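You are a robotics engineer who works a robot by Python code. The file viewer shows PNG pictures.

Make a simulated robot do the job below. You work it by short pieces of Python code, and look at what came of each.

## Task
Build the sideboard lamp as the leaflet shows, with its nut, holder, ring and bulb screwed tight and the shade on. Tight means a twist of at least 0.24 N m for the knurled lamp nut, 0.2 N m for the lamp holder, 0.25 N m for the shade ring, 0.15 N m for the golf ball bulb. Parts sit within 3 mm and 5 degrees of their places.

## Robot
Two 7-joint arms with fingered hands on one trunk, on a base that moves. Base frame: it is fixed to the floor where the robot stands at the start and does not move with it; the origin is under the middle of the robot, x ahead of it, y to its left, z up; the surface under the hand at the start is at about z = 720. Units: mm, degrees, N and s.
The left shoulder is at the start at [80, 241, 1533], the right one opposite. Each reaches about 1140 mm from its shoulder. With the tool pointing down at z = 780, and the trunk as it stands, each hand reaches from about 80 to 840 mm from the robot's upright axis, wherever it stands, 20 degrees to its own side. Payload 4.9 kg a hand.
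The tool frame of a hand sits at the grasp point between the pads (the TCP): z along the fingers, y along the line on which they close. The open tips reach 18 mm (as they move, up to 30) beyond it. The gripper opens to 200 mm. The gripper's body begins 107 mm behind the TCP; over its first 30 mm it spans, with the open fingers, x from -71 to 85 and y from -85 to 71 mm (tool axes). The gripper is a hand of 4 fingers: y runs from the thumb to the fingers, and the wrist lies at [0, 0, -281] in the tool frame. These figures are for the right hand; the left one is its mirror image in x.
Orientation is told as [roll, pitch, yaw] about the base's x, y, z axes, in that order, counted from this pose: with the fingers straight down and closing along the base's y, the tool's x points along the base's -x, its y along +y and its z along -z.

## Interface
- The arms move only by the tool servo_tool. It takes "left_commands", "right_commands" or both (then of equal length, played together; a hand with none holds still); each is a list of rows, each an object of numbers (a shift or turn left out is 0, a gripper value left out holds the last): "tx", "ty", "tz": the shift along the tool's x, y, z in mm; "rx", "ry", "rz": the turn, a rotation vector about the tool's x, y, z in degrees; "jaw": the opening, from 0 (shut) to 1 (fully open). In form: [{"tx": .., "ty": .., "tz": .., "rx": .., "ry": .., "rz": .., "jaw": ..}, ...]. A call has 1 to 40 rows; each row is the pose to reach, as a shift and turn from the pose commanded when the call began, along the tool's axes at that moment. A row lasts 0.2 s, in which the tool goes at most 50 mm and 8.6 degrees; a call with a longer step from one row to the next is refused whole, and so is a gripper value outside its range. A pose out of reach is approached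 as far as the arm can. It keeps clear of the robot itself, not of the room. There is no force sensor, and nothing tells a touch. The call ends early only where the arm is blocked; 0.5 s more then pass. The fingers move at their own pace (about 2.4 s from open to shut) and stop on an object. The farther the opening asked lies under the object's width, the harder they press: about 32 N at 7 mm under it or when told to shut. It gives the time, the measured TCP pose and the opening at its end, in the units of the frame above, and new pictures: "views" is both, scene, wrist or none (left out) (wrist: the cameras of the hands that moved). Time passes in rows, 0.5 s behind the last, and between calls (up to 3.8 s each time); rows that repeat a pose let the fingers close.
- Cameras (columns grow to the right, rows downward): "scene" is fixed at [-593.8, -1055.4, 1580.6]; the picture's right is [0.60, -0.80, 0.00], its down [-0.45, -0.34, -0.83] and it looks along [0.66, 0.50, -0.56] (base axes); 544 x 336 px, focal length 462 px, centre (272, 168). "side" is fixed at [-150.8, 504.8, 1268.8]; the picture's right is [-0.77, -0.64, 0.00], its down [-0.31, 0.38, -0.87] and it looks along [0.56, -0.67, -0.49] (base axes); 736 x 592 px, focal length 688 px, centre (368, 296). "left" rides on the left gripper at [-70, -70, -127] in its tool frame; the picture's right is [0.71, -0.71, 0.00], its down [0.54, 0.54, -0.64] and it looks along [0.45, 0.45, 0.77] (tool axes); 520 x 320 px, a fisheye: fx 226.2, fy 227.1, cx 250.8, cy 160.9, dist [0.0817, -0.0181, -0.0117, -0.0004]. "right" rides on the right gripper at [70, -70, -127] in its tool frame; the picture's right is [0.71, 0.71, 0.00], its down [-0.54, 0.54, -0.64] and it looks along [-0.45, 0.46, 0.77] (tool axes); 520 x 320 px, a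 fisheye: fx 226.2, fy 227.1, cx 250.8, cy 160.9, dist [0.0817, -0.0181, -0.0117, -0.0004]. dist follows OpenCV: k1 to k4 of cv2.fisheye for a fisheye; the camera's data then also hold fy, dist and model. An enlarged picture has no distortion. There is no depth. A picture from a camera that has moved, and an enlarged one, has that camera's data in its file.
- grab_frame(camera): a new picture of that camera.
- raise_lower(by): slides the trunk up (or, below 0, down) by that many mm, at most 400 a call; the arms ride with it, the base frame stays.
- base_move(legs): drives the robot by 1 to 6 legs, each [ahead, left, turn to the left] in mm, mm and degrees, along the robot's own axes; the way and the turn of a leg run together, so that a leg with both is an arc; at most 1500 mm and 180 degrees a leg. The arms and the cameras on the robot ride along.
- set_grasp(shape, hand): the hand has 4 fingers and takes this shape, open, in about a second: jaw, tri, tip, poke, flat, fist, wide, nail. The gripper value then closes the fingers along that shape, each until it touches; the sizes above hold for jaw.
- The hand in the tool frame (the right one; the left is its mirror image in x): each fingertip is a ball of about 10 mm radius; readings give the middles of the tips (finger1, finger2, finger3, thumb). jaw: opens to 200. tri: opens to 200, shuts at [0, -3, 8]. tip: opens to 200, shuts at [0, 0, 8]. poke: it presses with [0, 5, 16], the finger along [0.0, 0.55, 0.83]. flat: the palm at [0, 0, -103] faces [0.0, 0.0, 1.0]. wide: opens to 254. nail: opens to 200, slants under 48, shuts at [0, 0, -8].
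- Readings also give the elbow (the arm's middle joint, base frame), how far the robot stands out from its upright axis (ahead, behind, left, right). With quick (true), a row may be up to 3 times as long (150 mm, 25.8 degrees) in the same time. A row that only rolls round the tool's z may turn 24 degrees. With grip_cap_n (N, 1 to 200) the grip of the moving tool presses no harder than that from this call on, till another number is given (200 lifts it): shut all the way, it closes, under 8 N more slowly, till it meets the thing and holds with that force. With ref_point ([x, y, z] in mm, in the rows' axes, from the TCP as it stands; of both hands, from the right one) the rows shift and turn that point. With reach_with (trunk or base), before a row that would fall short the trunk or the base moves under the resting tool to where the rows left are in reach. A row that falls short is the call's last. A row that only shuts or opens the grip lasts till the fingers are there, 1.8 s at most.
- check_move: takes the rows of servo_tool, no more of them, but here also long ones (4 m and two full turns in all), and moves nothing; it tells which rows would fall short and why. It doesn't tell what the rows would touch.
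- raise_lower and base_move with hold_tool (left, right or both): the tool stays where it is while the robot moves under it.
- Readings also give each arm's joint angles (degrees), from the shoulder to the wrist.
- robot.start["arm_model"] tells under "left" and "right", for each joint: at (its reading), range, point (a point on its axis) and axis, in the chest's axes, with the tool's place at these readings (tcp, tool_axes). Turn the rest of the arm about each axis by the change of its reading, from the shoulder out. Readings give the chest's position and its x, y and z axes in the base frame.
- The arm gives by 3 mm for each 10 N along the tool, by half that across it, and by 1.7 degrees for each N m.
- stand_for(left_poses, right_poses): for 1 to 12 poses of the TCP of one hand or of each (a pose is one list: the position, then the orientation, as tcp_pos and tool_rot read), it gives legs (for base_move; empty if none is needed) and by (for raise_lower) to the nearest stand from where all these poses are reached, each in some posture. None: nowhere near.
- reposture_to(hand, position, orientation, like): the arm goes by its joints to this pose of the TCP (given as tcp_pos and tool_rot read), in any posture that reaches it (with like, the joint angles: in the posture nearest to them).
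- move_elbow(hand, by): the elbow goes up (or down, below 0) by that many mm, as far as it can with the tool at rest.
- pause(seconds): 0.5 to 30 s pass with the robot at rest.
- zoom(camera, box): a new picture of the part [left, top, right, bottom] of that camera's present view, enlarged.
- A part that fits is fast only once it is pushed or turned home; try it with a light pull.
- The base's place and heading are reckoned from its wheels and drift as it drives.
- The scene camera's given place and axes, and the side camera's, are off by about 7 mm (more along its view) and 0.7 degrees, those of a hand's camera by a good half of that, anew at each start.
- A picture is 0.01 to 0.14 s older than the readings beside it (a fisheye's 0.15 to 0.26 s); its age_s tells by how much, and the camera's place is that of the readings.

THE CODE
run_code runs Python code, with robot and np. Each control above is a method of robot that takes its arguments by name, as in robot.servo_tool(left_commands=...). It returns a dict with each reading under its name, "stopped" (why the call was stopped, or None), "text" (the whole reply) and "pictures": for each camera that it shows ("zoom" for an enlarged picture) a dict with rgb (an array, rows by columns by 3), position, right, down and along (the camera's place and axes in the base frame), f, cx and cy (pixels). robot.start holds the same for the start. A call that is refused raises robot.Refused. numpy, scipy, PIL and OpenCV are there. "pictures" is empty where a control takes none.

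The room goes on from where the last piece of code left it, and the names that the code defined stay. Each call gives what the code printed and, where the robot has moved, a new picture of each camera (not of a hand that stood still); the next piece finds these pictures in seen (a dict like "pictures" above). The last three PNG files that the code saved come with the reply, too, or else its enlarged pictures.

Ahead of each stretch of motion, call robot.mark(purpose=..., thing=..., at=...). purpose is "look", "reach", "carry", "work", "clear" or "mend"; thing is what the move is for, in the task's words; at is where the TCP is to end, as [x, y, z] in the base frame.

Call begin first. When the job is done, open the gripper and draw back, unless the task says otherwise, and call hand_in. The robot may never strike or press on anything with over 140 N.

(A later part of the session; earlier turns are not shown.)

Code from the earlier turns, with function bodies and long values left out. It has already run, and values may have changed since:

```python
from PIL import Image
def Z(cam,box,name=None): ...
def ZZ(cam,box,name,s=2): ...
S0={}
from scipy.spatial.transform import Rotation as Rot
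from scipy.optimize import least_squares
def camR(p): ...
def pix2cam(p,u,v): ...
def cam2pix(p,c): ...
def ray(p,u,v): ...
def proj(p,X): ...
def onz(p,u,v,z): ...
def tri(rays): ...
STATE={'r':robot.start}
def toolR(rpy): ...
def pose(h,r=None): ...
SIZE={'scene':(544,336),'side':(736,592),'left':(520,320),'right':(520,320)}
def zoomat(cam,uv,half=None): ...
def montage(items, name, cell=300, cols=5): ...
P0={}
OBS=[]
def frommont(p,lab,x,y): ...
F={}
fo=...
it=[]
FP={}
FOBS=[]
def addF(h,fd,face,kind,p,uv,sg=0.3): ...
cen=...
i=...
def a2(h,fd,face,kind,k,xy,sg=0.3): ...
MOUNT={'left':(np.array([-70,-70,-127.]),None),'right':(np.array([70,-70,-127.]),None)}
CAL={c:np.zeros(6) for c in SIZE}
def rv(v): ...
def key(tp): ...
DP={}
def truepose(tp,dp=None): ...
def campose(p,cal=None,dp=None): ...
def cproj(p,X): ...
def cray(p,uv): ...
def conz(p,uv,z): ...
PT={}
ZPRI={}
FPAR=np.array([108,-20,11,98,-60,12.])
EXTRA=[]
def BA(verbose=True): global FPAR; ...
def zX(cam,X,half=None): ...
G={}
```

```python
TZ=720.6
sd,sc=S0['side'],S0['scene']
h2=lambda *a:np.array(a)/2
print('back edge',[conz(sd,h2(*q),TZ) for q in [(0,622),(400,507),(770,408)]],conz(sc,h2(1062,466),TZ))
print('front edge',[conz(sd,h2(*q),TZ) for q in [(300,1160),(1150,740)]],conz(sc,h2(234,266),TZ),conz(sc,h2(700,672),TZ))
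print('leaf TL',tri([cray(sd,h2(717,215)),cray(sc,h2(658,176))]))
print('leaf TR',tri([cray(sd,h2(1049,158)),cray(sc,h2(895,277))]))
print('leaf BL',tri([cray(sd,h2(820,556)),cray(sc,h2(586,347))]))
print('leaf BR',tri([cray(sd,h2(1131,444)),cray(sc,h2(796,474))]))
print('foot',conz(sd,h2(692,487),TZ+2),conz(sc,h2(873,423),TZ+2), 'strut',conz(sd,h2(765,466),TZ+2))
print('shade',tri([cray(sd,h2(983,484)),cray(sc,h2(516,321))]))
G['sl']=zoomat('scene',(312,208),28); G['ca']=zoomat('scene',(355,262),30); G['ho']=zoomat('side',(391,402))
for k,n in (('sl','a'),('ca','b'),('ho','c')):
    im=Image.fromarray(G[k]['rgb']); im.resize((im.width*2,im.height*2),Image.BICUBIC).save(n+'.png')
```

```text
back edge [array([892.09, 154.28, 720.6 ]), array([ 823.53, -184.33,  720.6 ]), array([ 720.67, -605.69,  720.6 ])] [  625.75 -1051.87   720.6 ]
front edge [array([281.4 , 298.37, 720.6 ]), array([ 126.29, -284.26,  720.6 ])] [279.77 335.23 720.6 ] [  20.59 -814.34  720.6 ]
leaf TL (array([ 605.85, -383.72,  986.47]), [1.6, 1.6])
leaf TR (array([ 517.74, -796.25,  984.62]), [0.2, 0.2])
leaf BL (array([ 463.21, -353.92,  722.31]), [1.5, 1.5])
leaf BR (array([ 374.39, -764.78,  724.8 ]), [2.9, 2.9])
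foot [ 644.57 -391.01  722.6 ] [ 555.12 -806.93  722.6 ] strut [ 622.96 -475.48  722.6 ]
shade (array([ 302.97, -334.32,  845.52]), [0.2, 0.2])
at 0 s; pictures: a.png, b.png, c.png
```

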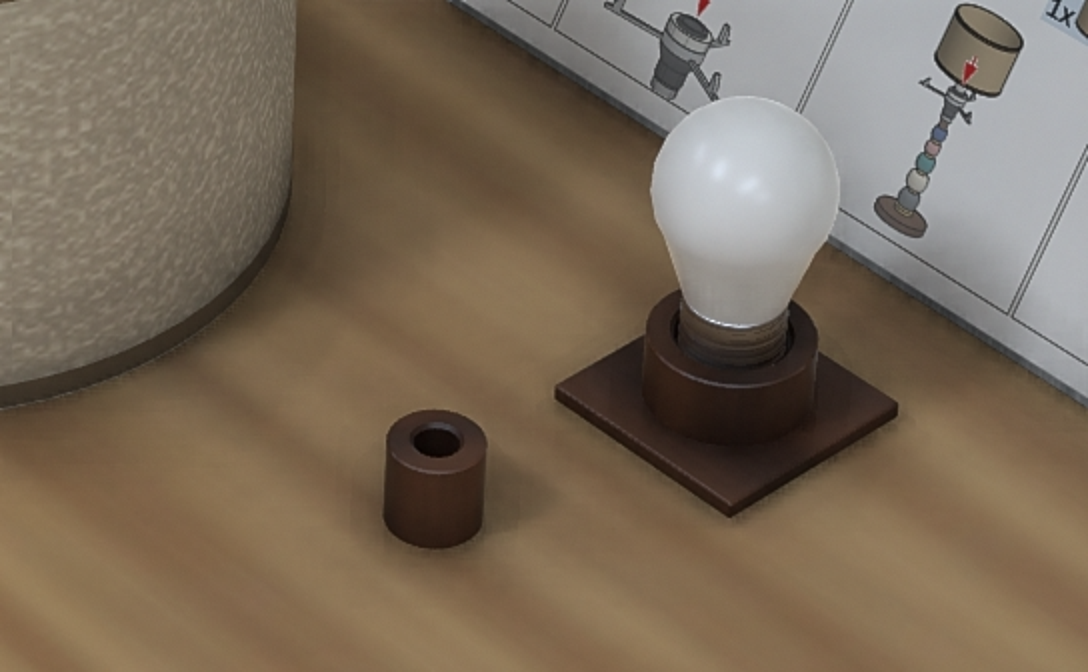

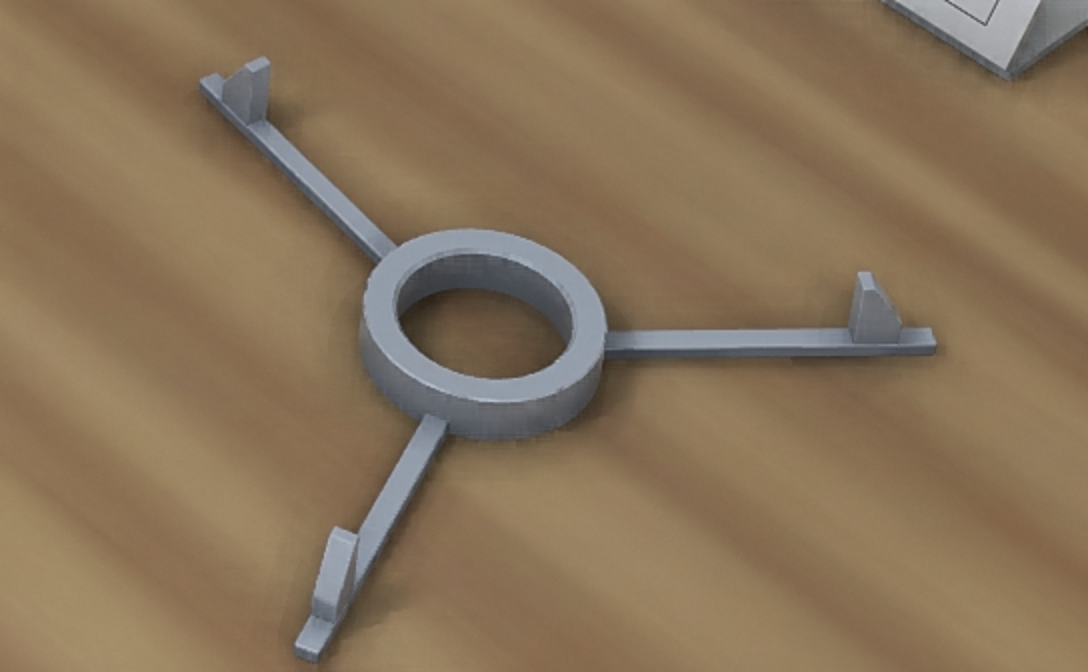

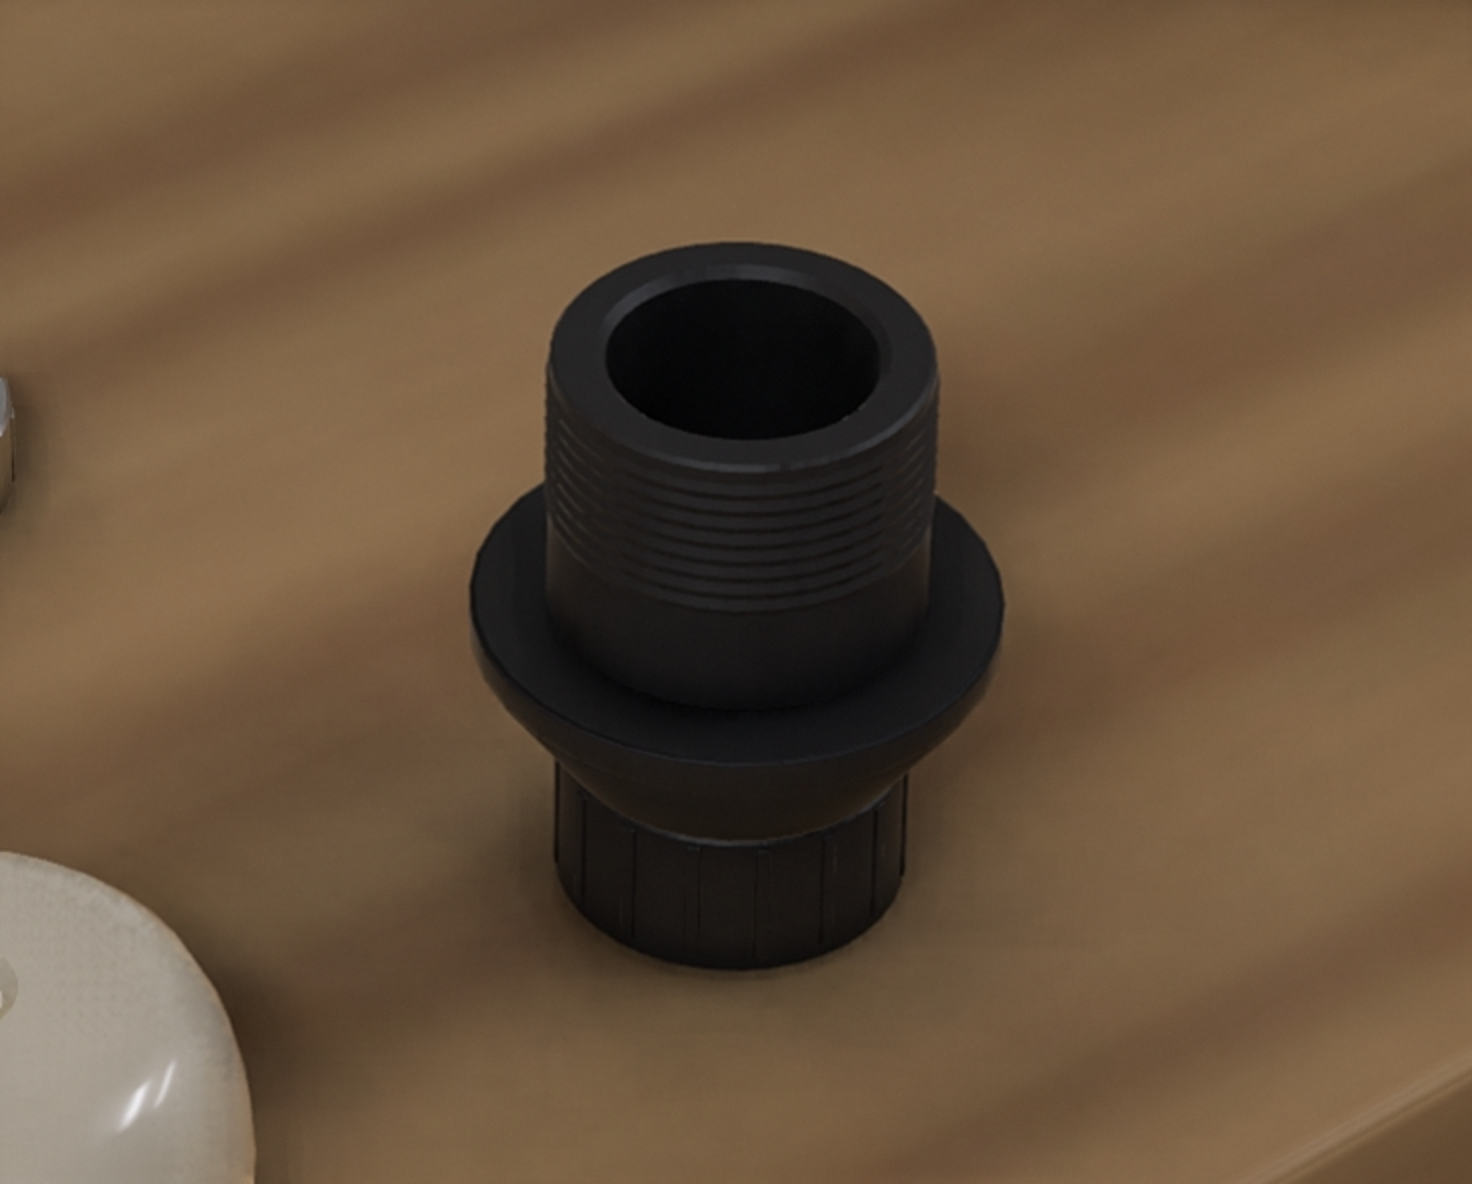

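```python
def ZP(cam,box,name,s=2):
    p=Z(cam,box);p['cam']=cam
    if cam in MOUNT:p['tool']=pose(cam)
    im=Image.fromarray(p['rgb']); im.resize((im.width*s,im.height*s),Image.BICUBIC).save(name); return p
G['w1']=ZP('scene',[100,0,290,130],'a.png')
G['w2']=ZP('left',[20,10,170,150],'b.png')
G['w3']=ZP('scene',[424,200,544,336],'c.png')
```

```text
at 0 s; pictures: a.png, b.png, c.png
```

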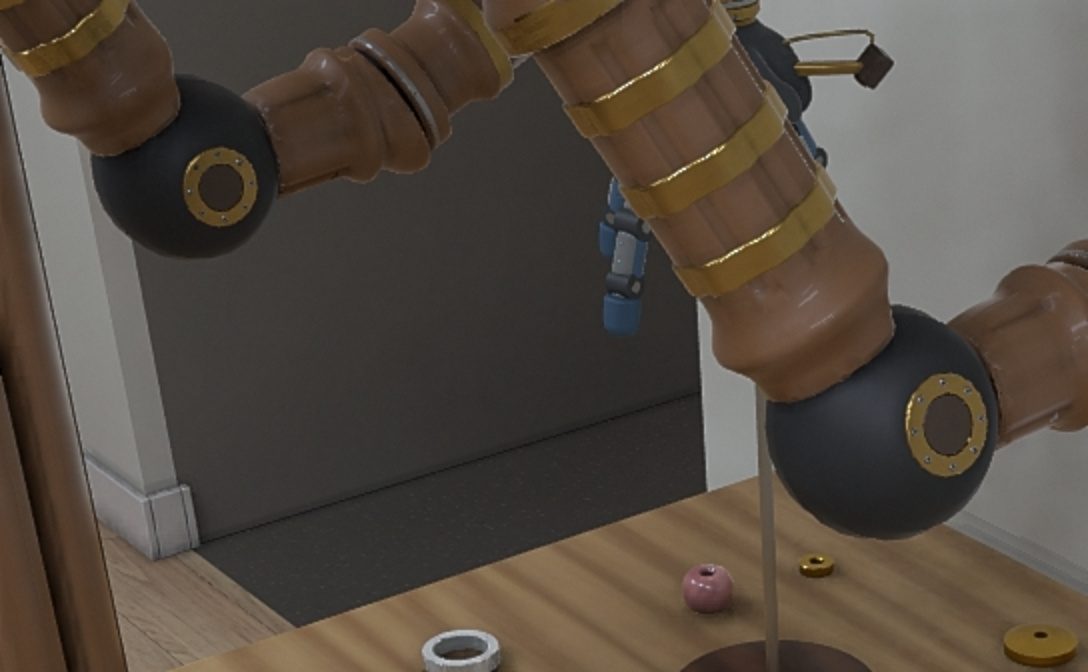

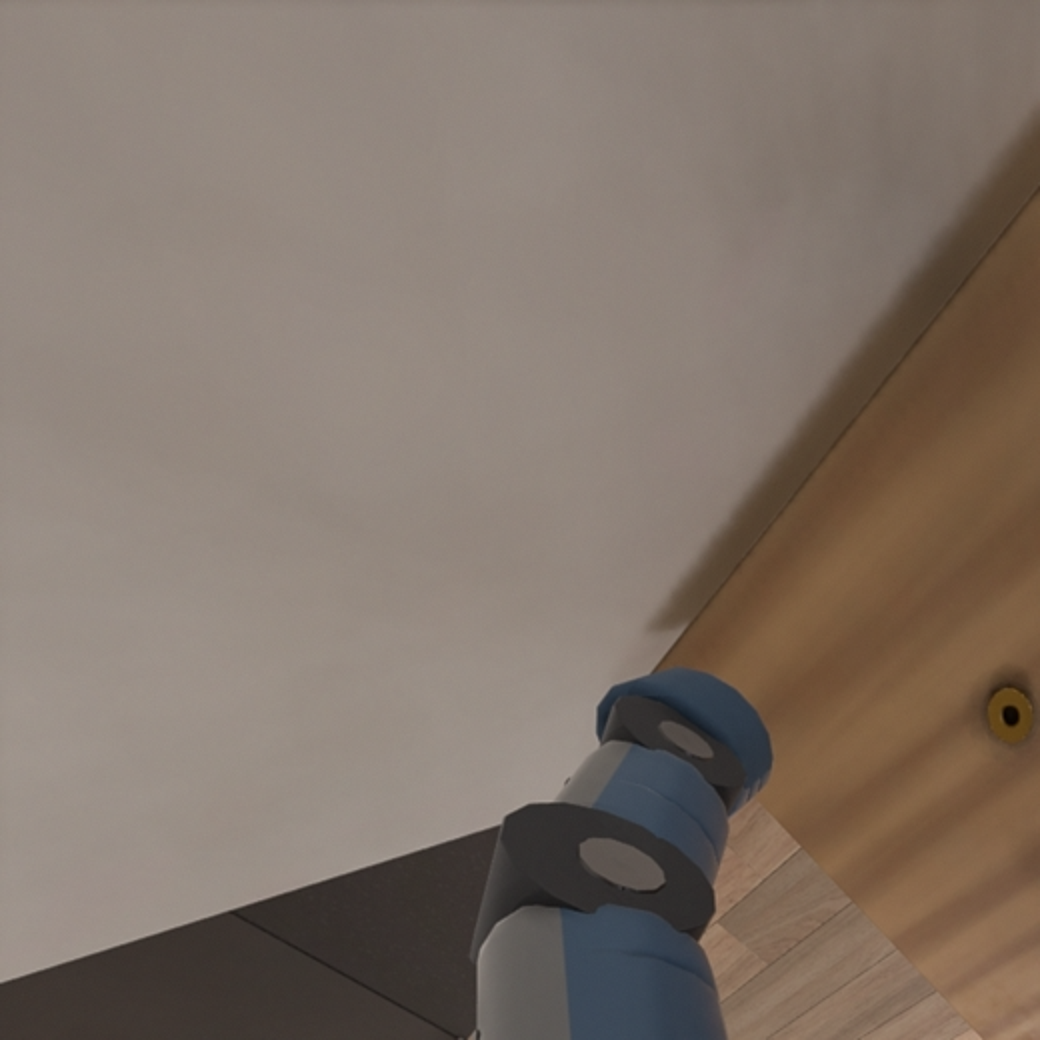

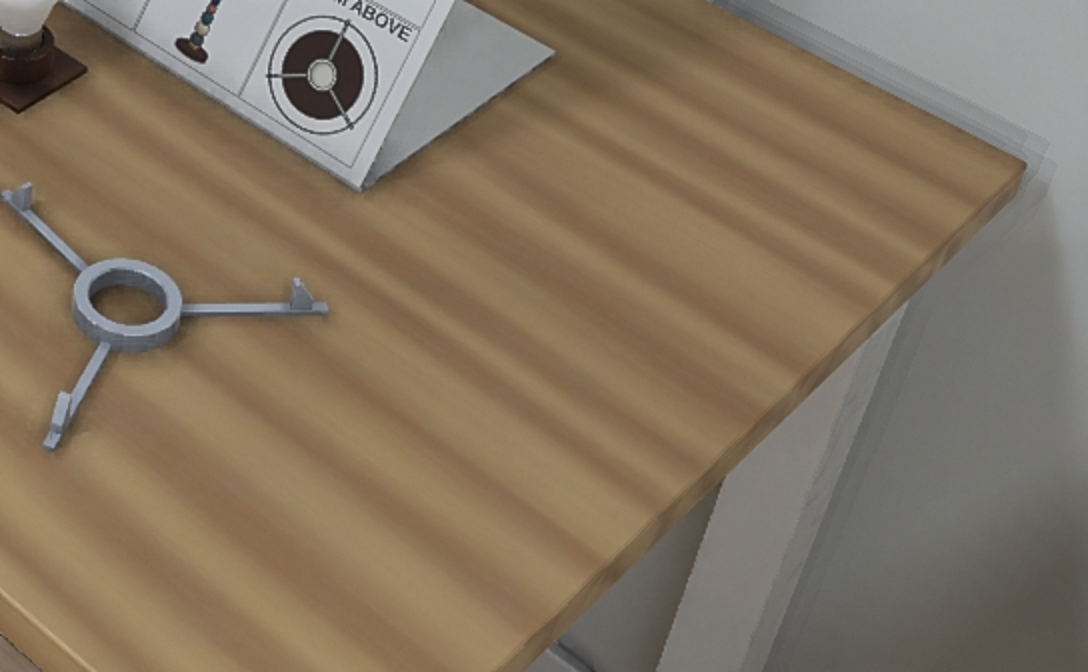

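```python
nW=np.array([0.9766,-0.2152,0]); eW=np.array([0.2152,0.9766,0])
# doorway vertical edge: two horizontal bearings
def hline(p,uv):
    o,d=cray(p,uv); return o[:2],d[:2]/np.linalg.norm(d[:2])
for a,b in [((703,440),(10,981)),((698,310),(480,832))]:
    o1,d1=hline(G['w1'],h2(*a));o2,d2=hline(G['w2'],h2(*b))
    s=np.linalg.solve(np.c_[d1,-d2],o2-o1); X=o1+s[0]*d1; print(X,X@nW[:2])
for q in [(155,560),(110,533),(198,549),(295,626)]:
    X=conz(G['w1'],h2(*q),0);print(X,X@nW)
X=conz(G['w3'],h2(555,645),100);print(X,X@nW)
def size(p,X,px):
    o,R=campose(p); v=(X-o)@R; return px*v[2]/p['f']*v[2]/np.hypot(v[2],v[0])
# sleeve
for z in (740,744,748,752): 
    a=conz(G['sl'],h2(437,440),z); print(z,a,cproj(G['sl'],[a[0],a[1],TZ])*2,size(G['sl'],a,101/2))
b=(conz(G['sl'],h2(555,389),TZ+3)+conz(G['sl'],h2(898,404),TZ+3))/2;print('bulbstand',b,[ (z,cproj(G['sl'],[b[0],b[1],z])*2) for z in (740,760,775,780,785,800)],size(G['sl'],b+[0,0,60],187/2))
for z in (730,732,734):
    a=conz(G['ca'],h2(485,315),z); print('car',a,size(G['ca'],a,243/2),size(G['ca'],a,174/2),cproj(G['ca'],np.r_[a[:2],TZ])*2)
for q in [(205,80),(932,333),(306,648)]: print(conz(G['ca'],h2(*q),TZ+4))
H=PT['holder']
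for z in (783,760,755,750,735,TZ): print(z,cproj(G['ho'],[H[0],H[1],z])*2,size(G['ho'],np.array([H[0],H[1],z]),100/2))
for k,px in dict(cap=(293/1.5),spB=208/1.5,nut=220/1.5,pink=266/1.5,blue=176/1.5).items(): print(k,size(P0[k,'side'],PT[k],px))
for k,px in dict(teal=249/3,cream=300/3,ring=268/3).items(): print(k,size(P0[k,'scene'],PT[k],px))
print('grey',size(sd,PT['grey'],33),'base',size(sd,PT['rodfoot'],103),'shade',size(sd,np.array([303,-334,845.]),138))
print('holes',size(P0['spB','side'],PT['spB'],97/1.5),size(P0['spB','side'],PT['spB'],78/1.5),size(P0['cap','side'],PT['cap'],59/1.5),size(P0['cream','side'],PT['cream'],90/1.5),size(P0['cream','side'],PT['cream'],115/1.5),size(P0['nut','side'],PT['nut'],70/1.5),size(P0['rodfoot','side'],PT['rodfoot'],60/1.5))
```

```text
[967.18 401.82] 858.0732226301968
[961.94 394.39] 854.5588766775909
[1267.1  1807.07    0.  ] 848.5661554438979
[1283.63 1936.83    0.  ] 836.7889986252067
[1329.86 1786.71    0.  ] 914.2410227465245
[1255.33 1478.15    0.  ] 907.856259806437
[ 683.63 -885.88  100.  ] 858.2783847360707
740 [ 276.82 -517.88  740.  ] [433.59 502.83] 23.947629910760273
744 [ 272.68 -520.46  744.  ] [432.88 516.02] 23.83378800530032
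748 [ 268.54 -523.03  748.  ] [432.16 529.29] 23.719946099840353
752 [ 264.4  -525.61  752.  ] [431.43 542.64] 23.606104194380396
bulbstand [ 350.74 -554.24  723.6 ] [(740, array([731.02, 343.88])), (760, array([736.93, 278.77])), (775, array([741.44, 229.22])), (780, array([742.95, 212.57])), (785, array([744.47, 195.85])), (800, array([749.07, 145.26]))] 44.34277352542077
car [ 214.85 -704.24  730.  ] 55.511385583186694 39.74889338055343 [481.05 344.25]
car [ 212.95 -705.08  732.  ] 55.380990636240554 39.65552415928337 [480.2  350.52]
car [ 211.05 -705.92  734.  ] 55.250595689294414 39.56215493801328 [479.35 356.82]
[ 249.16 -607.54  724.6 ]
[ 278.   -787.43  724.6 ]
[ 107.68 -720.58  724.6 ]
783 [744.93 353.82] 9.886121584264288
760 [739.76 540.98] 10.019810651016254
755 [738.65 581.  ] 10.04887298683323
750 [737.55 620.8 ] 10.077935145781046
735 [734.29 738.83] 10.165120576486785
720.6 [731.21 850.25] 10.248817142282764
cap 55.24822010209393
spB 27.977277135539158
nut 32.02731132533864
pink 39.07345450701892
blue 38.93170251385202
teal 48.564992758680965
cream 55.849382550399554
ring 56.49897387144998
grey 55.28831555736967 base 150.53087492001606 shade 202.7583441612167
holes 13.047095587246625 10.491478925827183 11.125068211684443 11.101858089125056 14.185707558326461 10.190508148971386 9.689557449332279
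at 0 s; pictures: none, as the robot has not moved
```

```python
from scipy.spatial.transform import Slerp
TZ=720.0
CMD={h:pose(h) for h in('left','right')}; JAW={'left':1.0,'right':1.0}
def Ryaw(psi,tilt=0,toward=None):
    R=rv([0,0,psi])@np.diag([-1.,1,-1])
    if tilt:
        d=np.array(toward,float);d/=np.linalg.norm(d); R=rv(np.cross([0,0,1],d)*tilt)@R
    return R
def plan(h,wps,speed=1.0,vend=0.0,acc=0.3,start=None,endslow=None):
    # wps: (pos, R or None, width or None, blend radius)
    t0,R0=start or CMD[h]; P=[np.array(t0,float)];Rs=[R0];J=[JAW[h]];B=[0]
    for w in wps:
        P.append(np.array(w[0],float));Rs.append(Rs[-1] if w[1] is None else w[1]);J.append(J[-1] if w[2] is None else w[2]/200);B.append(w[3] if len(w)>3 else 0)
    n=len(P)-1; L=[max(np.linalg.norm(P[i+1]-P[i]),1e-6) for i in range(n)]
    sl=Slerp(np.arange(n+1),Rot.from_matrix(np.array(Rs)))
    u=np.linspace(0,n,200*n+1); X=np.array([np.interp(u,np.arange(n+1),np.array(P)[:,k]) for k in range(3)]).T
    for i in range(1,n):
        r=min(B[i],L[i-1]*(0.95 if i==1 else .5),L[i]*(0.95 if i==n-1 else .5))
        if r>0:
            a,b=i-r/L[i-1],i+r/L[i]; A=P[i]+(P[i-1]-P[i])*r/L[i-1];C=P[i]+(P[i+1]-P[i])*r/L[i]
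            m=(u>a)&(u<b); s=np.where(u[m]<i,0.5*(u[m]-a)/(i-a),0.5+0.5*(u[m]-i)/(b-i))[:,None]
            X[m]=(1-s)**2*A+2*s*(1-s)*P[i]+s**2*C
    RR=sl(u); da=np.degrees((RR[1:]*RR[:-1].inv()).magnitude()); dx=np.linalg.norm(np.diff(X,axis=0),axis=1)
    ds=np.maximum(np.maximum(dx/48,da/8.2),1e-9); S=np.r_[0,np.cumsum(ds)]; sm=(S[1:]+S[:-1])/2
    v=np.minimum(speed,np.minimum(np.sqrt(2*acc*sm+1e-4),np.sqrt(2*acc*0.6*(S[-1]-sm)+vend**2+1e-4)))
    T=np.r_[0,np.cumsum(ds/v)]; N=max(1,int(np.ceil(T[-1]))); uu=np.interp(np.arange(1,N+1)*T[-1]/N,T,u); uu[-1]=n
    out=[]
    for q in uu:
        out.append((np.array([np.interp(q,u,X[:,k]) for k in range(3)]),sl(min(q,n)).as_matrix(),float(np.interp(q,np.arange(n+1),J))))
    return out
def torows(h,seq):
    t0,R0=CMD[h]; rows=[]
    for t,R,j in seq:
        d=R0.T@(t-t0); r=np.degrees(Rot.from_matrix(R0.T@R).as_rotvec())
        row=dict(tx=d[0],ty=d[1],tz=d[2],rx=r[0],ry=r[1],rz=r[2]); row={k:round(float(v),4) for k,v in row.items()}
        if j is not None: row['jaw']=round(min(max(j,0),1),4)
        rows.append(row)
    return rows
LOG=[]
def show(r,hs=('left','right')):
    for h in hs:
        t,R=pose(h,r); e=np.degrees(Rot.from_matrix(R@CMD[h][1].T).as_rotvec())
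        print(h,'tcp',t,'err',t-CMD[h][0],'rot',r[h+'_tool_rot'],'rerr',e,'w',r[h+'_grip_width'],'\n   tips',r[h+'_fingertips'],'\n   q',r[h+'_joint angles'],'elbow',r[h+'_elbow'])
    print('t',r['time_s'],'chest',r['chest position'],'stopped',r['stopped'])
def run(left=None,right=None,quiet=False,**kw):
    seqs={h:list(s) for h,s in(('left',left),('right',right)) if s}
    N=max(len(s) for s in seqs.values())
    for h,s in seqs.items(): s+= [s[-1]]*(N-len(s))
    assert N<=40,N
    r=robot.servo_tool(**{h+'_commands':torows(h,s) for h,s in seqs.items()},**kw)
    for h,s in seqs.items():
        CMD[h]=(s[-1][0].copy(),s[-1][1].copy())
        js=[x[2] for x in s if x[2] is not None]
        if js: JAW[h]=js[-1]
    STATE['r']=r; LOG.append(({h:CMD[h] for h in CMD},r))
    if not quiet or r['stopped']: show(r,list(seqs))
    extra=[l for l in r['text'].split('\n') if not any(l.startswith(k) for k in r)]
    if extra: print('TEXT:',extra)
    return r
def check(h,seq):
    r=robot.check_move(**{h+'_commands':torows(h,seq)}); print(h,len(seq),r['text'][:900]); return r
cap=PT['cap']; spA=PT['spA']
sR=plan('right',[([622,-464,1050],None,200,40),([700,-230,1045],Ryaw(0),90,70),([cap[0],cap[1],930],None,80,50),([cap[0],cap[1],790],None,80)])
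sL=plan('left',[([spA[0]-15,spA[1]+5,900],Ryaw(0),80,50),([spA[0],spA[1],790],None,50)])
check('right',sR);check('left',sL)
for s in sR: print(s[0],s[2]*200)
```

```text
right 17 every row is in reach
right fingertips at the last pose, as now bent (base frame): [[624.0, -153.0, 783.0], [733.0, -44.0, 783.0], [842.0, -153.0, 783.0], [733.0, -263.0, 783.0]]
left 9 every row is in reach
left fingertips at the last pose, as now bent (base frame): [[843.0, 67.0, 784.0], [732.0, 177.0, 783.0], [623.0, 67.0, 783.0], [733.0, -43.0, 784.0]]
[ 621.73 -464.    981.63] 200.0
[ 621.81 -464.   1002.36] 200.0
[ 623.89 -458.16 1035.1 ] 200.0
[ 636.65 -420.06 1049.06] 179.34258676560205
[ 651.14 -376.58 1048.13] 158.90740692538827
[ 665.63 -333.11 1047.2 ] 138.4722270851745
[ 680.13 -289.65 1046.13] 118.00457223835204
[ 694.83 -247.6  1036.25] 96.04027715840586
[ 708.59 -211.79 1011.63] 87.36178815494978
[ 720.13 -185.15  976.3 ] 84.02580068250315
[ 729.4  -164.48  936.62] 80.70566266084721
[ 733.45 -155.46  893.9 ] 80.0
[ 733.69 -154.93  857.39] 80.0
[ 733.69 -154.93  828.74] 80.0
[ 733.69 -154.93  807.97] 80.0
[ 733.69 -154.93  795.08] 80.0
[ 733.69 -154.93  790.  ] 80.0
at 0 s; pictures: scene, side
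```

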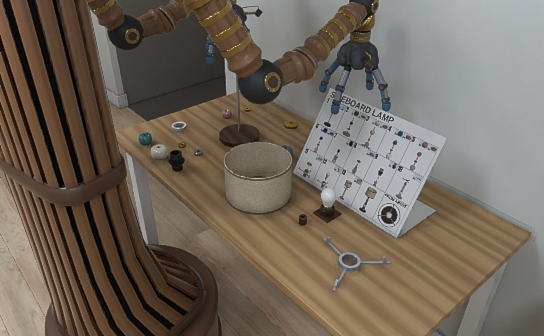

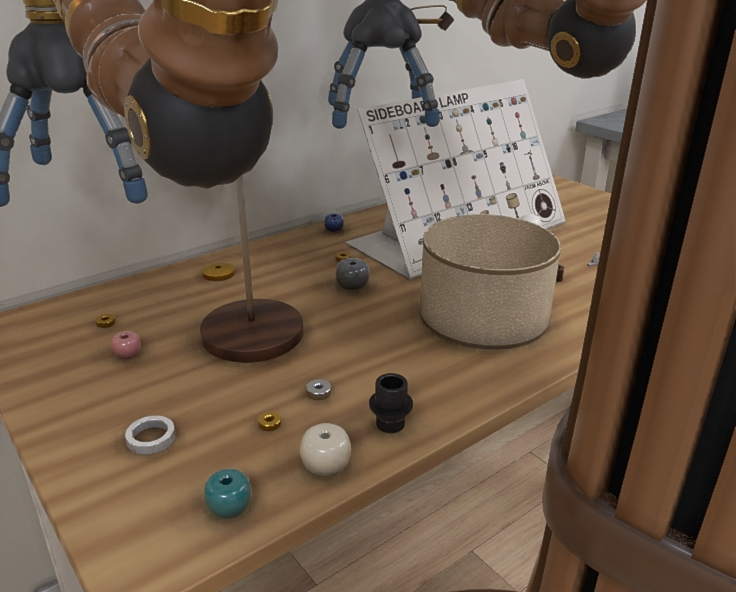

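```python
sR=plan('right',[([622,-464,1055],None,190,30),([700,-230,1050],Ryaw(0),90,70),([cap[0],cap[1],930],None,76,50),([cap[0],cap[1],780],None,76)])
sL=plan('left',[([spA[0]-15,spA[1]+5,900],Ryaw(0),80,50),([spA[0],spA[1],785],None,44)],speed=0.6)
robot.mark(purpose='reach',thing='brass cap',at=[float(cap[0]),float(cap[1]),780])
r=run(left=sL,right=sR)
```

```text
left tcp [731.4  66.2 786.2] err [-1.68  0.22  1.2 ] rot [-0.2, -0.2, -0.1] rerr [-0.2 -0.2 -0.1] w 44.8 
   tips [[-31.9, 0.6, 8.5], [-0.1, 31.6, 7.4], [30.8, -0.1, 7.8], [0.4, -31.7, 8.0]] 
   q [-16.5, 31.2, 3.0, 50.4, -1.5, -81.1, 104.2] elbow [336.2, 168.2, 1172.9]
right tcp [ 734.9 -154.3  779.5] err [ 1.21  0.63 -0.5 ] rot [0.1, 0.1, 0.0] rerr [ 0.1  0.1 -0. ] w 76.4 
   tips [[47.6, 0.1, 7.6], [0.0, 48.6, 8.2], [-47.3, 0.0, 7.6], [0.8, -48.0, 7.1]] 
   q [23.6, 44.2, -77.5, 53.3, 45.6, -71.9, -58.2] elbow [386.3, -328.1, 1219.9]
t 4.7 chest [6.9, -0.6, 1532.8] stopped None
at 5 s; pictures: scene, right, left, side
```

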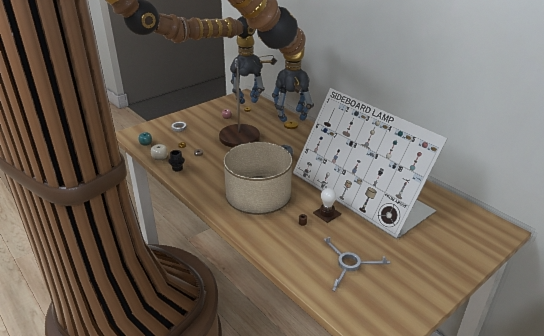

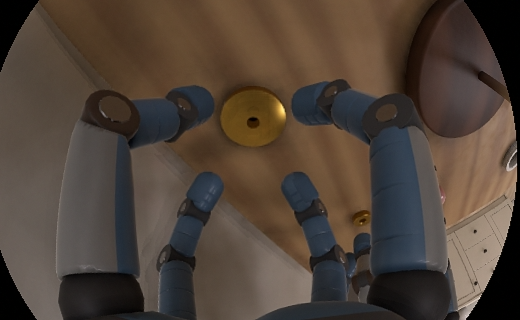

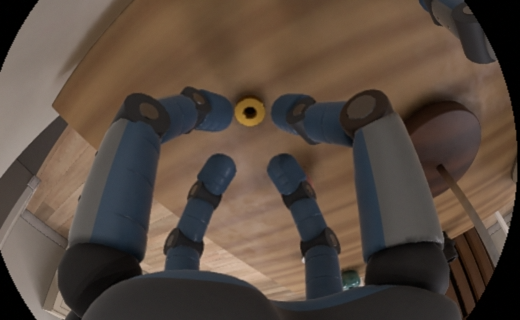

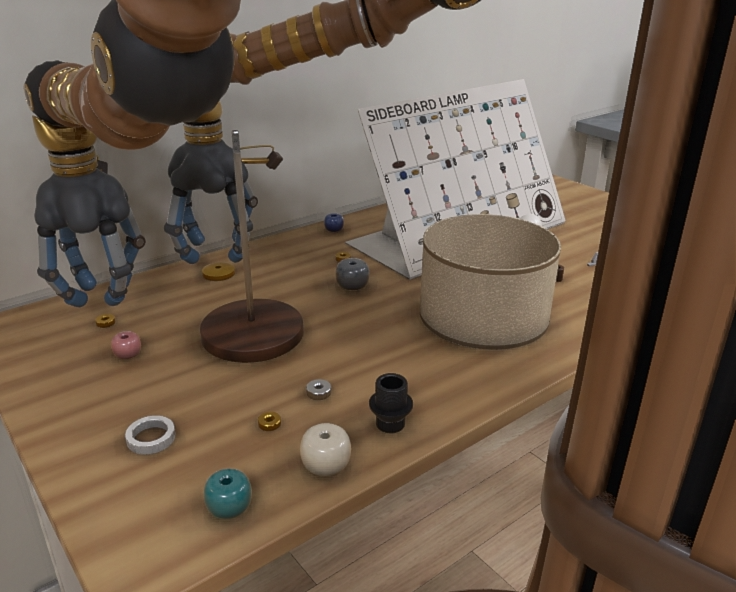

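```python
SN=[]
def circ(X,r,n=24,R=None):
    a=np.linspace(0,2*np.pi,n,endpoint=False); c=np.c_[r*np.cos(a),r*np.sin(a),0*a]
    return np.asarray(X,float)+(c if R is None else c@R.T)
def snap(specs,name='a.png',cell=400,cols=4):
    # specs: (cam,label,X,half size in mm,[overlay point sets])
    global SN; SN=[]; it=[]
    for s in specs:
        cam,lab,X,hm=s[:4]; X=np.asarray(X,float)
        q=dict(S0[cam])
        if cam in MOUNT: q['tool']=pose(cam)
        o,R=campose(q); dist=np.linalg.norm(X-o); hp=hm/dist*q['f']
        if cam in MOUNT: p=zoomat(cam,cproj(q,X),max(hp*1.15,12))
        else: p=zoomat(cam,cproj(q,X),max(hp*1.15,SIZE[cam][1]/12))
        v=(X-o)@R; hs=int(hm*p['f']/v[2]*dist/v[2]) if cam in MOUNT else int(hm*p['f']/v[2])
        ov=[(cproj(p,X),(255,0,0))]+[(cproj(p,P),(0,255,0)) for P in (s[4] if len(s)>4 else [])]
        it.append((p,cproj(p,X),hs,lab+' '+cam,ov)); SN.append((lab,p,lab+' '+cam))
    montage(it,name,cell,cols)
def sn_uv(i,x,y): return frommont(SN[i][1],SN[i][2],x,y)
def addobs(d,sg=1.0):
    for i,xy in d.items(): OBS.append((SN[i][0],SN[i][1],sn_uv(i,*xy),sg))
RT=np.array([536.8,-58.2,1027.2])
snap([('right','cap',PT['cap'],20,[circ(PT['cap'],5.5)]),('left','spA',PT['spA'],20,[circ(PT['spA'],6.5)]),('side','rodtop',RT,15,[circ(RT,3.5,12)]),('scene','rodtop',RT,15,[circ(RT,3.5,12)]),
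('right','rodfoot',PT['rodfoot'],20,[circ(PT['rodfoot'],5)]),('left','rodfoot',PT['rodfoot'],20,[circ(PT['rodfoot'],5)]),('right','spA',PT['spA'],20,[circ(PT['spA'],6.5)]),('left','teal',PT['teal'],30,[circ(PT['teal'],7)])])
```

```text
at 5 s; pictures: a.png
```

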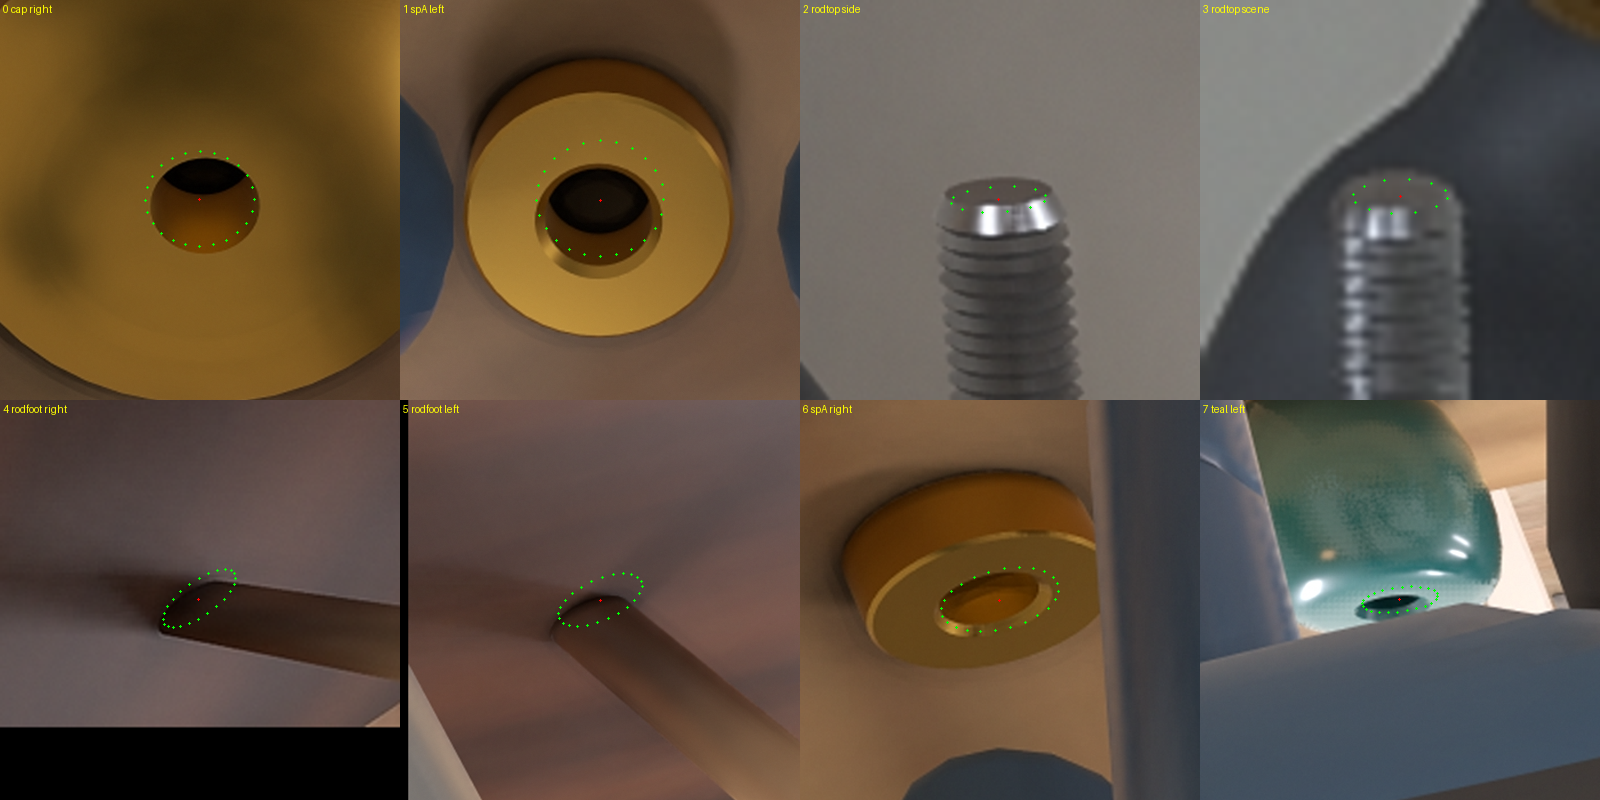

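```python
addobs({0:(205,205),1:(598.5,220),2:(998,191),3:(1397,191),6:(994,605)})
addobs({4:(194,609),5:(590,621),7:(1393,605)},2.0)
OBS.append(('rodtop',G['rt'],np.array([433,378.]),1.0))
EXTRA.append(lambda P:(P['rodtop'][:2]-P['rodfoot'][:2])/0.5)
import inspect
for h in MOUNT:
    t,R=pose(h); p=seen[h]; print(h,R.T@(p['position']-t),np.degrees(Rot.from_matrix(camR(p)@(R@MOUNT[h][1]).T).as_rotvec()), 'vs cmd',CMD[h][1].T@(p['position']-CMD[h][0]),np.degrees(Rot.from_matrix(camR(p)@(CMD[h][1]@MOUNT[h][1]).T).as_rotvec()))
BA()
for k,v in DP.items(): print(k,v)
```

```text
left [ -70.17  -70.42 -126.91] [0.11 0.1  0.03] vs cmd [ -67.92  -69.88 -128.6 ] [-0.09 -0.1  -0.07]
right [  70.32  -70.28 -127.9 ] [-0.07  0.12 -0.01] vs cmd [  68.89  -69.87 -127.4 ] [ 0.03  0.22 -0.01]
  fing right [ 0. -1.] t scene [-2.35 -0.18]
rms 0.6102465653474427 fp [106.47 -18.22  10.35  93.15 -57.52  11.18]
scene [-0.95 -5.76  1.11  0.65 -0.04 -0.31] [2.16 1.83 1.8  0.06 0.07 0.05]
side [-5.09  1.04  0.37  0.3  -0.23 -0.49] [1.25 1.   1.16 0.05 0.05 0.05]
left [ 1.78  3.65  3.9  -0.25  0.12  0.31] [0.25 0.27 0.53 0.07 0.07 0.06]
right [-1.48 -0.39  8.92 -0.07  0.02  0.07] [0.27 0.25 0.54 0.07 0.07 0.05]
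blue [ 712.17 -430.75  749.31] [0.48 0.47 0.75]
cap [ 733.42 -154.22  732.66] [0.37 0.35 0.66]
cream [262.97  75.61 761.76] [0.66 0.55 0.68]
grey [ 527.12 -274.12  761.37] [0.38 0.41 0.61]
holder [249.59 -27.65 783.59] [0.62 0.6  0.69]
nut [361.1  -16.49 730.8 ] [0.54 0.47 0.64]
pink [633.01  93.4  749.66] [0.39 0.42 0.66]
ring [452.11 179.04 732.42] [0.58 0.57 0.77]
rodfoot [536.45 -57.22 746.05] [0.43 0.39 0.64]
rodtop [ 536.5   -57.54 1027.97] [0.41 0.37 0.58]
spA [732.85  66.7  729.04] [0.36 0.4  0.62]
spB [363.41  68.84 729.09] [0.57 0.5  0.63]
spC [ 605.76 -338.71  729.09] [0.95 1.07 0.66]
spD [ 670.05 -625.17  729.09] [0.62 0.7  0.66]
teal [296.46 189.69 756.9 ] [0.73 0.6  0.74]
(np.float64(621.7), np.float64(-464.0), np.float64(974.0)) [-0.2   0.41 -0.28  0.    0.01 -0.09]
(np.float64(665.5), np.float64(85.4), np.float64(984.8)) [-0.04  0.25  0.5  -0.07 -0.03  0.06]
(np.float64(731.4), np.float64(66.2), np.float64(786.2)) [ 0.75 -0.72 -0.37  0.02 -0.02  0.06]
(np.float64(734.9), np.float64(-154.3), np.float64(779.5)) [-0.31 -0.05  0.17  0.01  0.02  0.11]
at 5 s; pictures: none, as the robot has not moved
```

```python
s40,c40=np.sin(np.radians(40)),np.cos(np.radians(40));q2=np.sqrt(.5)
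NOM={'right':np.array([[q2,q2,0],[-c40*q2,c40*q2,-s40],[-s40*q2,s40*q2,c40]]).T,'left':np.array([[q2,-q2,0],[c40*q2,c40*q2,-s40],[s40*q2,s40*q2,c40]]).T}
PRI={}
def fuse(h,tp,p):
    Rc=camR(p)@NOM[h].T; e=np.degrees(Rot.from_matrix(Rc@tp[1].T).as_rotvec())/2
    Rm=rv(e)@tp[1]; tc=np.array(p['position'])-Rm@MOUNT[h][0]
    PRI[key(tp)]=np.r_[(tc-tp[0])/2,e]; DP.setdefault(key(tp),PRI[key(tp)].copy())
for h in MOUNT:
    fuse(h,S0[h]['tool'],S0[h]); fuse(h,pose(h),seen[h])
def fp(h):
    tp=pose(h)
    if key(tp) not in PRI: fuse(h,tp,robot.grab_frame(camera=h)['pictures'][h])
    return truepose(tp)
def BA(verbose=True,only=None):
    global FPAR
    names=sorted({o[0] for o in OBS})
    for n in names:
        if n not in PT:
            rs=[cray(o[1],o[2]) for o in OBS if o[0]==n]
            PT[n]=tri(rs)[0] if len(rs)>1 else rs[0][0]+rs[0][1]*(728-rs[0][0][2])/rs[0][1][2]
    keys=sorted({key(o[1]['tool']) for o in OBS if 'tool' in o[1]}|{key(f[1]) for f in FOBS})
    cams=list(SIZE)
    x0=np.concatenate([np.concatenate([CAL[c] for c in cams]),FPAR,np.concatenate([PT[n] for n in names]),np.concatenate([DP.get(k,np.zeros(6)) for k in keys])])
    def basis(d):
        a=np.array([d[2],0,-d[0]]);a/=np.hypot(a[0],a[2]); return np.array([a,np.cross(d,a)])
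    dirs=[basis(pix2cam(o[1],*o[2])) for o in OBS]; fd=[basis(pix2cam(f[5],*f[6])) for f in FOBS]
    ok=[(o[1]['cam'],key(o[1]['tool']) if 'tool' in o[1] else 0) for o in OBS]; fk=[(f[5]['cam'],key(f[5]['tool']) if 'tool' in f[5] else 0) for f in FOBS]
    def unpack(x):
        cal={c:x[6*i:6*i+6] for i,c in enumerate(cams)}; fp_=x[24:30]
        pts={n:x[30+3*i:33+3*i] for i,n in enumerate(names)}; b=30+3*len(names)
        dp={k:x[b+6*i:b+6*i+6] for i,k in enumerate(keys)}; return cal,fp_,pts,dp
    def res(x,rep=False):
        cal,fp_,pts,dp=unpack(x); r=[]; cache={}; tc={}
        def cp(p,k):
            if k not in cache: cache[k]=campose(p,cal,dp)
            return cache[k]
        for o,d,k in zip(OBS,dirs,ok):
            c,R=cp(o[1],k); v=(pts[o[0]]-c)@R; e=d@v
            sg=o[3]*(0.12+np.linalg.norm(v)*0.00018); r.append(e/sg)
            if rep and np.linalg.norm(e/sg)>2: print('  obs',o[0],o[1]['cam'],e)
        for f,d,k in zip(FOBS,fd,fk):
            h,tp,a,b,kind,p,uv,sg=f
            rr,z,w={'d':fp_[:3],'m':fp_[3:],'t':(110,8,0)}[kind]
            kk=tuple(tp[0])
            if kk not in tc: tc[kk]=truepose(tp,dp)
            t,R=tc[kk]; X=t+R@np.r_[a*rr+b*w,z]
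            c,Rc=cp(p,k); e=d@((X-c)@Rc); r.append(e/sg)
        for c in cams: r.append(cal[c]/(np.array([7,7,7,.7,.7,.7])*(1 if c in('scene','side') else .6)))
        for k in keys: r.append((dp[k]-PRI.get(k,0))/np.array([.45,.45,.45,.08,.08,.08]))
        for fn in EXTRA: r.append(np.atleast_1d(fn(pts)))
        return np.concatenate(r)
    s=least_squares(res,x0,loss='soft_l1',f_scale=2,max_nfev=12)
    cal,FPAR,pts,dp=unpack(s.x); CAL.update(cal);PT.update(pts);DP.update(dp)
    C=np.linalg.pinv(s.jac.T@s.jac); sd_=np.sqrt(np.diag(C))
    if verbose:
        res(s.x,True); print('rms',np.sqrt(np.mean(s.fun**2)))
        for i,c in enumerate(cams): print(c,CAL[c])
        for i,n in enumerate(names):
            if only is None or n in only: print(n,PT[n],sd_[30+3*i:33+3*i])
BA(only=['cap','spA','rodtop','rodfoot'])
def bias(h):
    t,R=fp(h); return t-CMD[h][0],np.degrees(Rot.from_matrix(R@CMD[h][1].T).as_rotvec())
print(bias('left'),bias('right'))
def hold(h,w,n=1): return [(CMD[h][0],CMD[h][1],w/200)]*n
b=bias('right')[0]
tgt=np.r_[PT['cap'][:2],738.8]-b
robot.mark(purpose='reach',thing='brass cap',at=tgt.round(1).tolist())
s=plan('right',[(tgt,None,76)],speed=0.4)
s+=[(tgt,s[-1][1],0.0)]
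r=run(right=s,grip_cap_n=14)
```

```text
rms 0.5650984524793072
scene [ 1.22 -4.27 -0.12  0.65 -0.04 -0.33]
side [-4.03  0.16 -0.3   0.31 -0.25 -0.49]
left [ 1.93  3.78  4.15 -0.26  0.12  0.33]
right [-1.64 -0.17  9.14 -0.05  0.01  0.07]
cap [ 733.54 -153.95  732.86] [0.38 0.36 0.66]
rodfoot [536.77 -57.06 746.21] [0.44 0.39 0.64]
rodtop [ 536.77  -57.31 1027.77] [0.42 0.37 0.58]
spA [732.96  66.75 729.18] [0.38 0.4  0.62]
(array([-0.77, -0.51,  0.91]), array([-0.15, -0.22,  0.01])) (array([0.85, 0.69, 0.14]), array([0.08, 0.11, 0.1 ]))
right tcp [ 732.8 -154.5  739.5] err [0.11 0.14 0.84] rot [0.1, 0.1, 0.0] rerr [ 0.1  0.1 -0. ] w 48.6 
   tips [[32.5, 0.3, 8.1], [-0.8, 33.8, 8.1], [-34.7, -0.3, 8.0], [0.0, -34.0, 8.1]] 
   q [18.5, 43.6, -75.5, 43.9, 46.8, -66.1, -61.3] elbow [391.6, -300.8, 1214.7]
t 7.3 chest [7.0, -0.3, 1532.8] stopped None
at 7 s; pictures: scene, right, side
```

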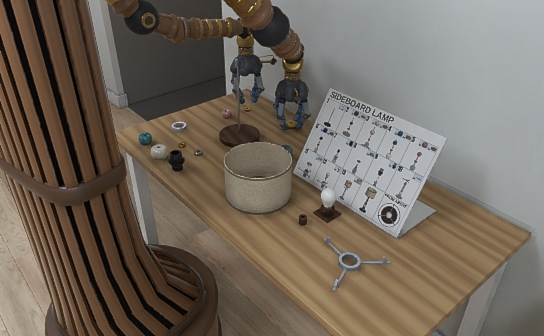

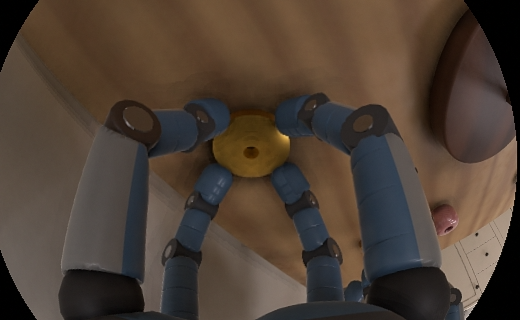

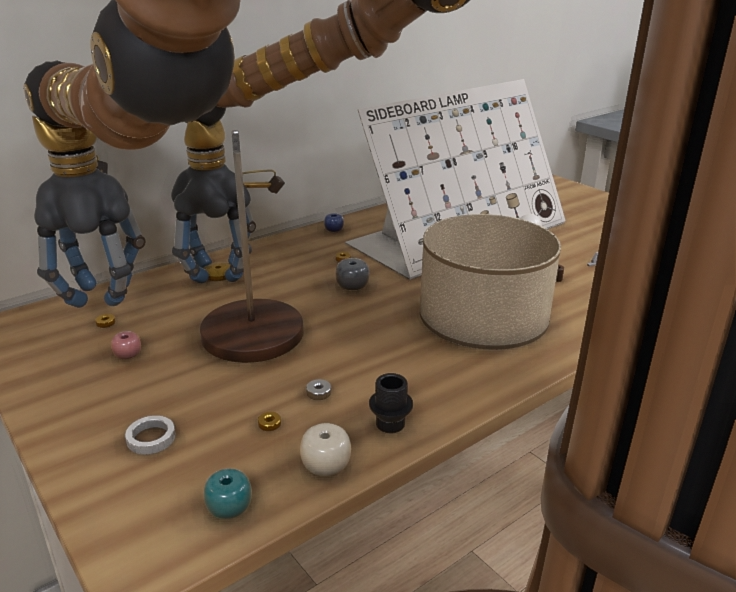

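```python
print(bias('right'))
snap([('right','cap',PT['cap'],45,[circ(PT['cap'],5.5)]),('side','cap',PT['cap'],55,[circ(PT['cap'],5.5,12)]),('scene','cap',PT['cap'],55,[circ(PT['cap'],5.5,12)])],cell=600)
```

```text
(array([0.55, 1.18, 1.03]), array([ 0.09,  0.11, -0.01]))
at 7 s; pictures: a.png
```

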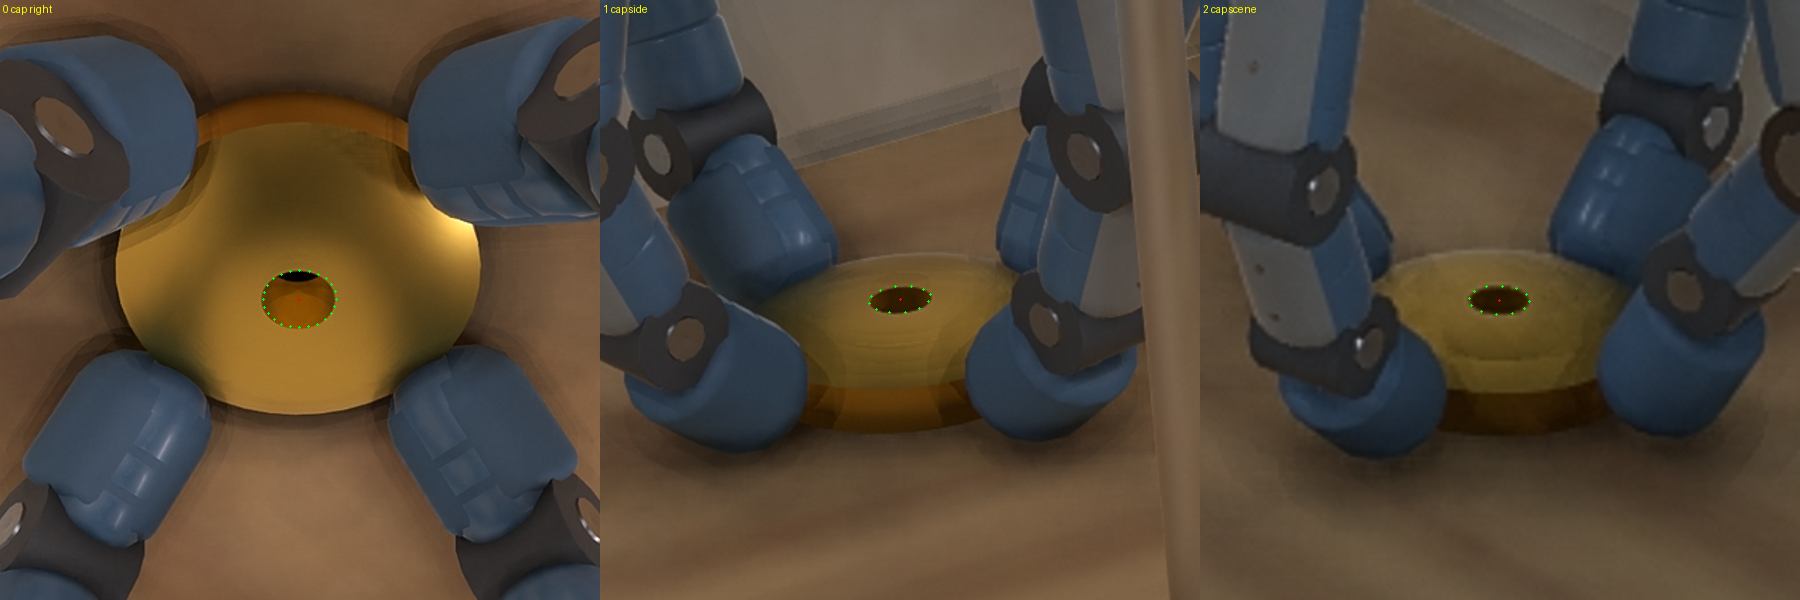

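```python
addobs({0:(299,298.5)})
def inhand(h,Xw):
    t,R=fp(h); return R.T@(np.asarray(Xw)-t)
def world(h,x):
    t,R=fp(h); return t+R@np.asarray(x,float)
HOLD=inhand('right',PT['cap']); print(HOLD)
robot.mark(purpose='carry',thing='brass cap',at=[537,-57,1055])
s=plan('right',[(CMD['right'][0]+[0,0,30],None,None)],speed=0.25)
r=run(right=s)
X=world('right',HOLD)
snap([('right','cap',X,45,[circ(X,5.5)]),('side','cap',X,55,[circ(X,5.5,12)]),('scene','cap',X,55,[circ(X,5.5,12)])],cell=600)
```

```text
[-0.31 -0.5   6.82]
right tcp [ 733.8 -151.6  770.5] err [1.11 3.04 1.84] rot [0.1, 0.1, 0.0] rerr [ 0.1  0.1 -0. ] w 45.4 
   tips [[27.4, -2.0, 6.6], [1.1, 25.9, 5.5], [-29.1, 1.3, 5.7], [0.3, -28.4, 6.3]] 
   q [22.4, 43.5, -76.3, 51.5, 45.0, -70.9, -58.9] elbow [388.4, -323.7, 1216.8]
t 8.6 chest [7.7, -1.9, 1533.5] stopped None
at 9 s; pictures: scene, right, side, a.png
```

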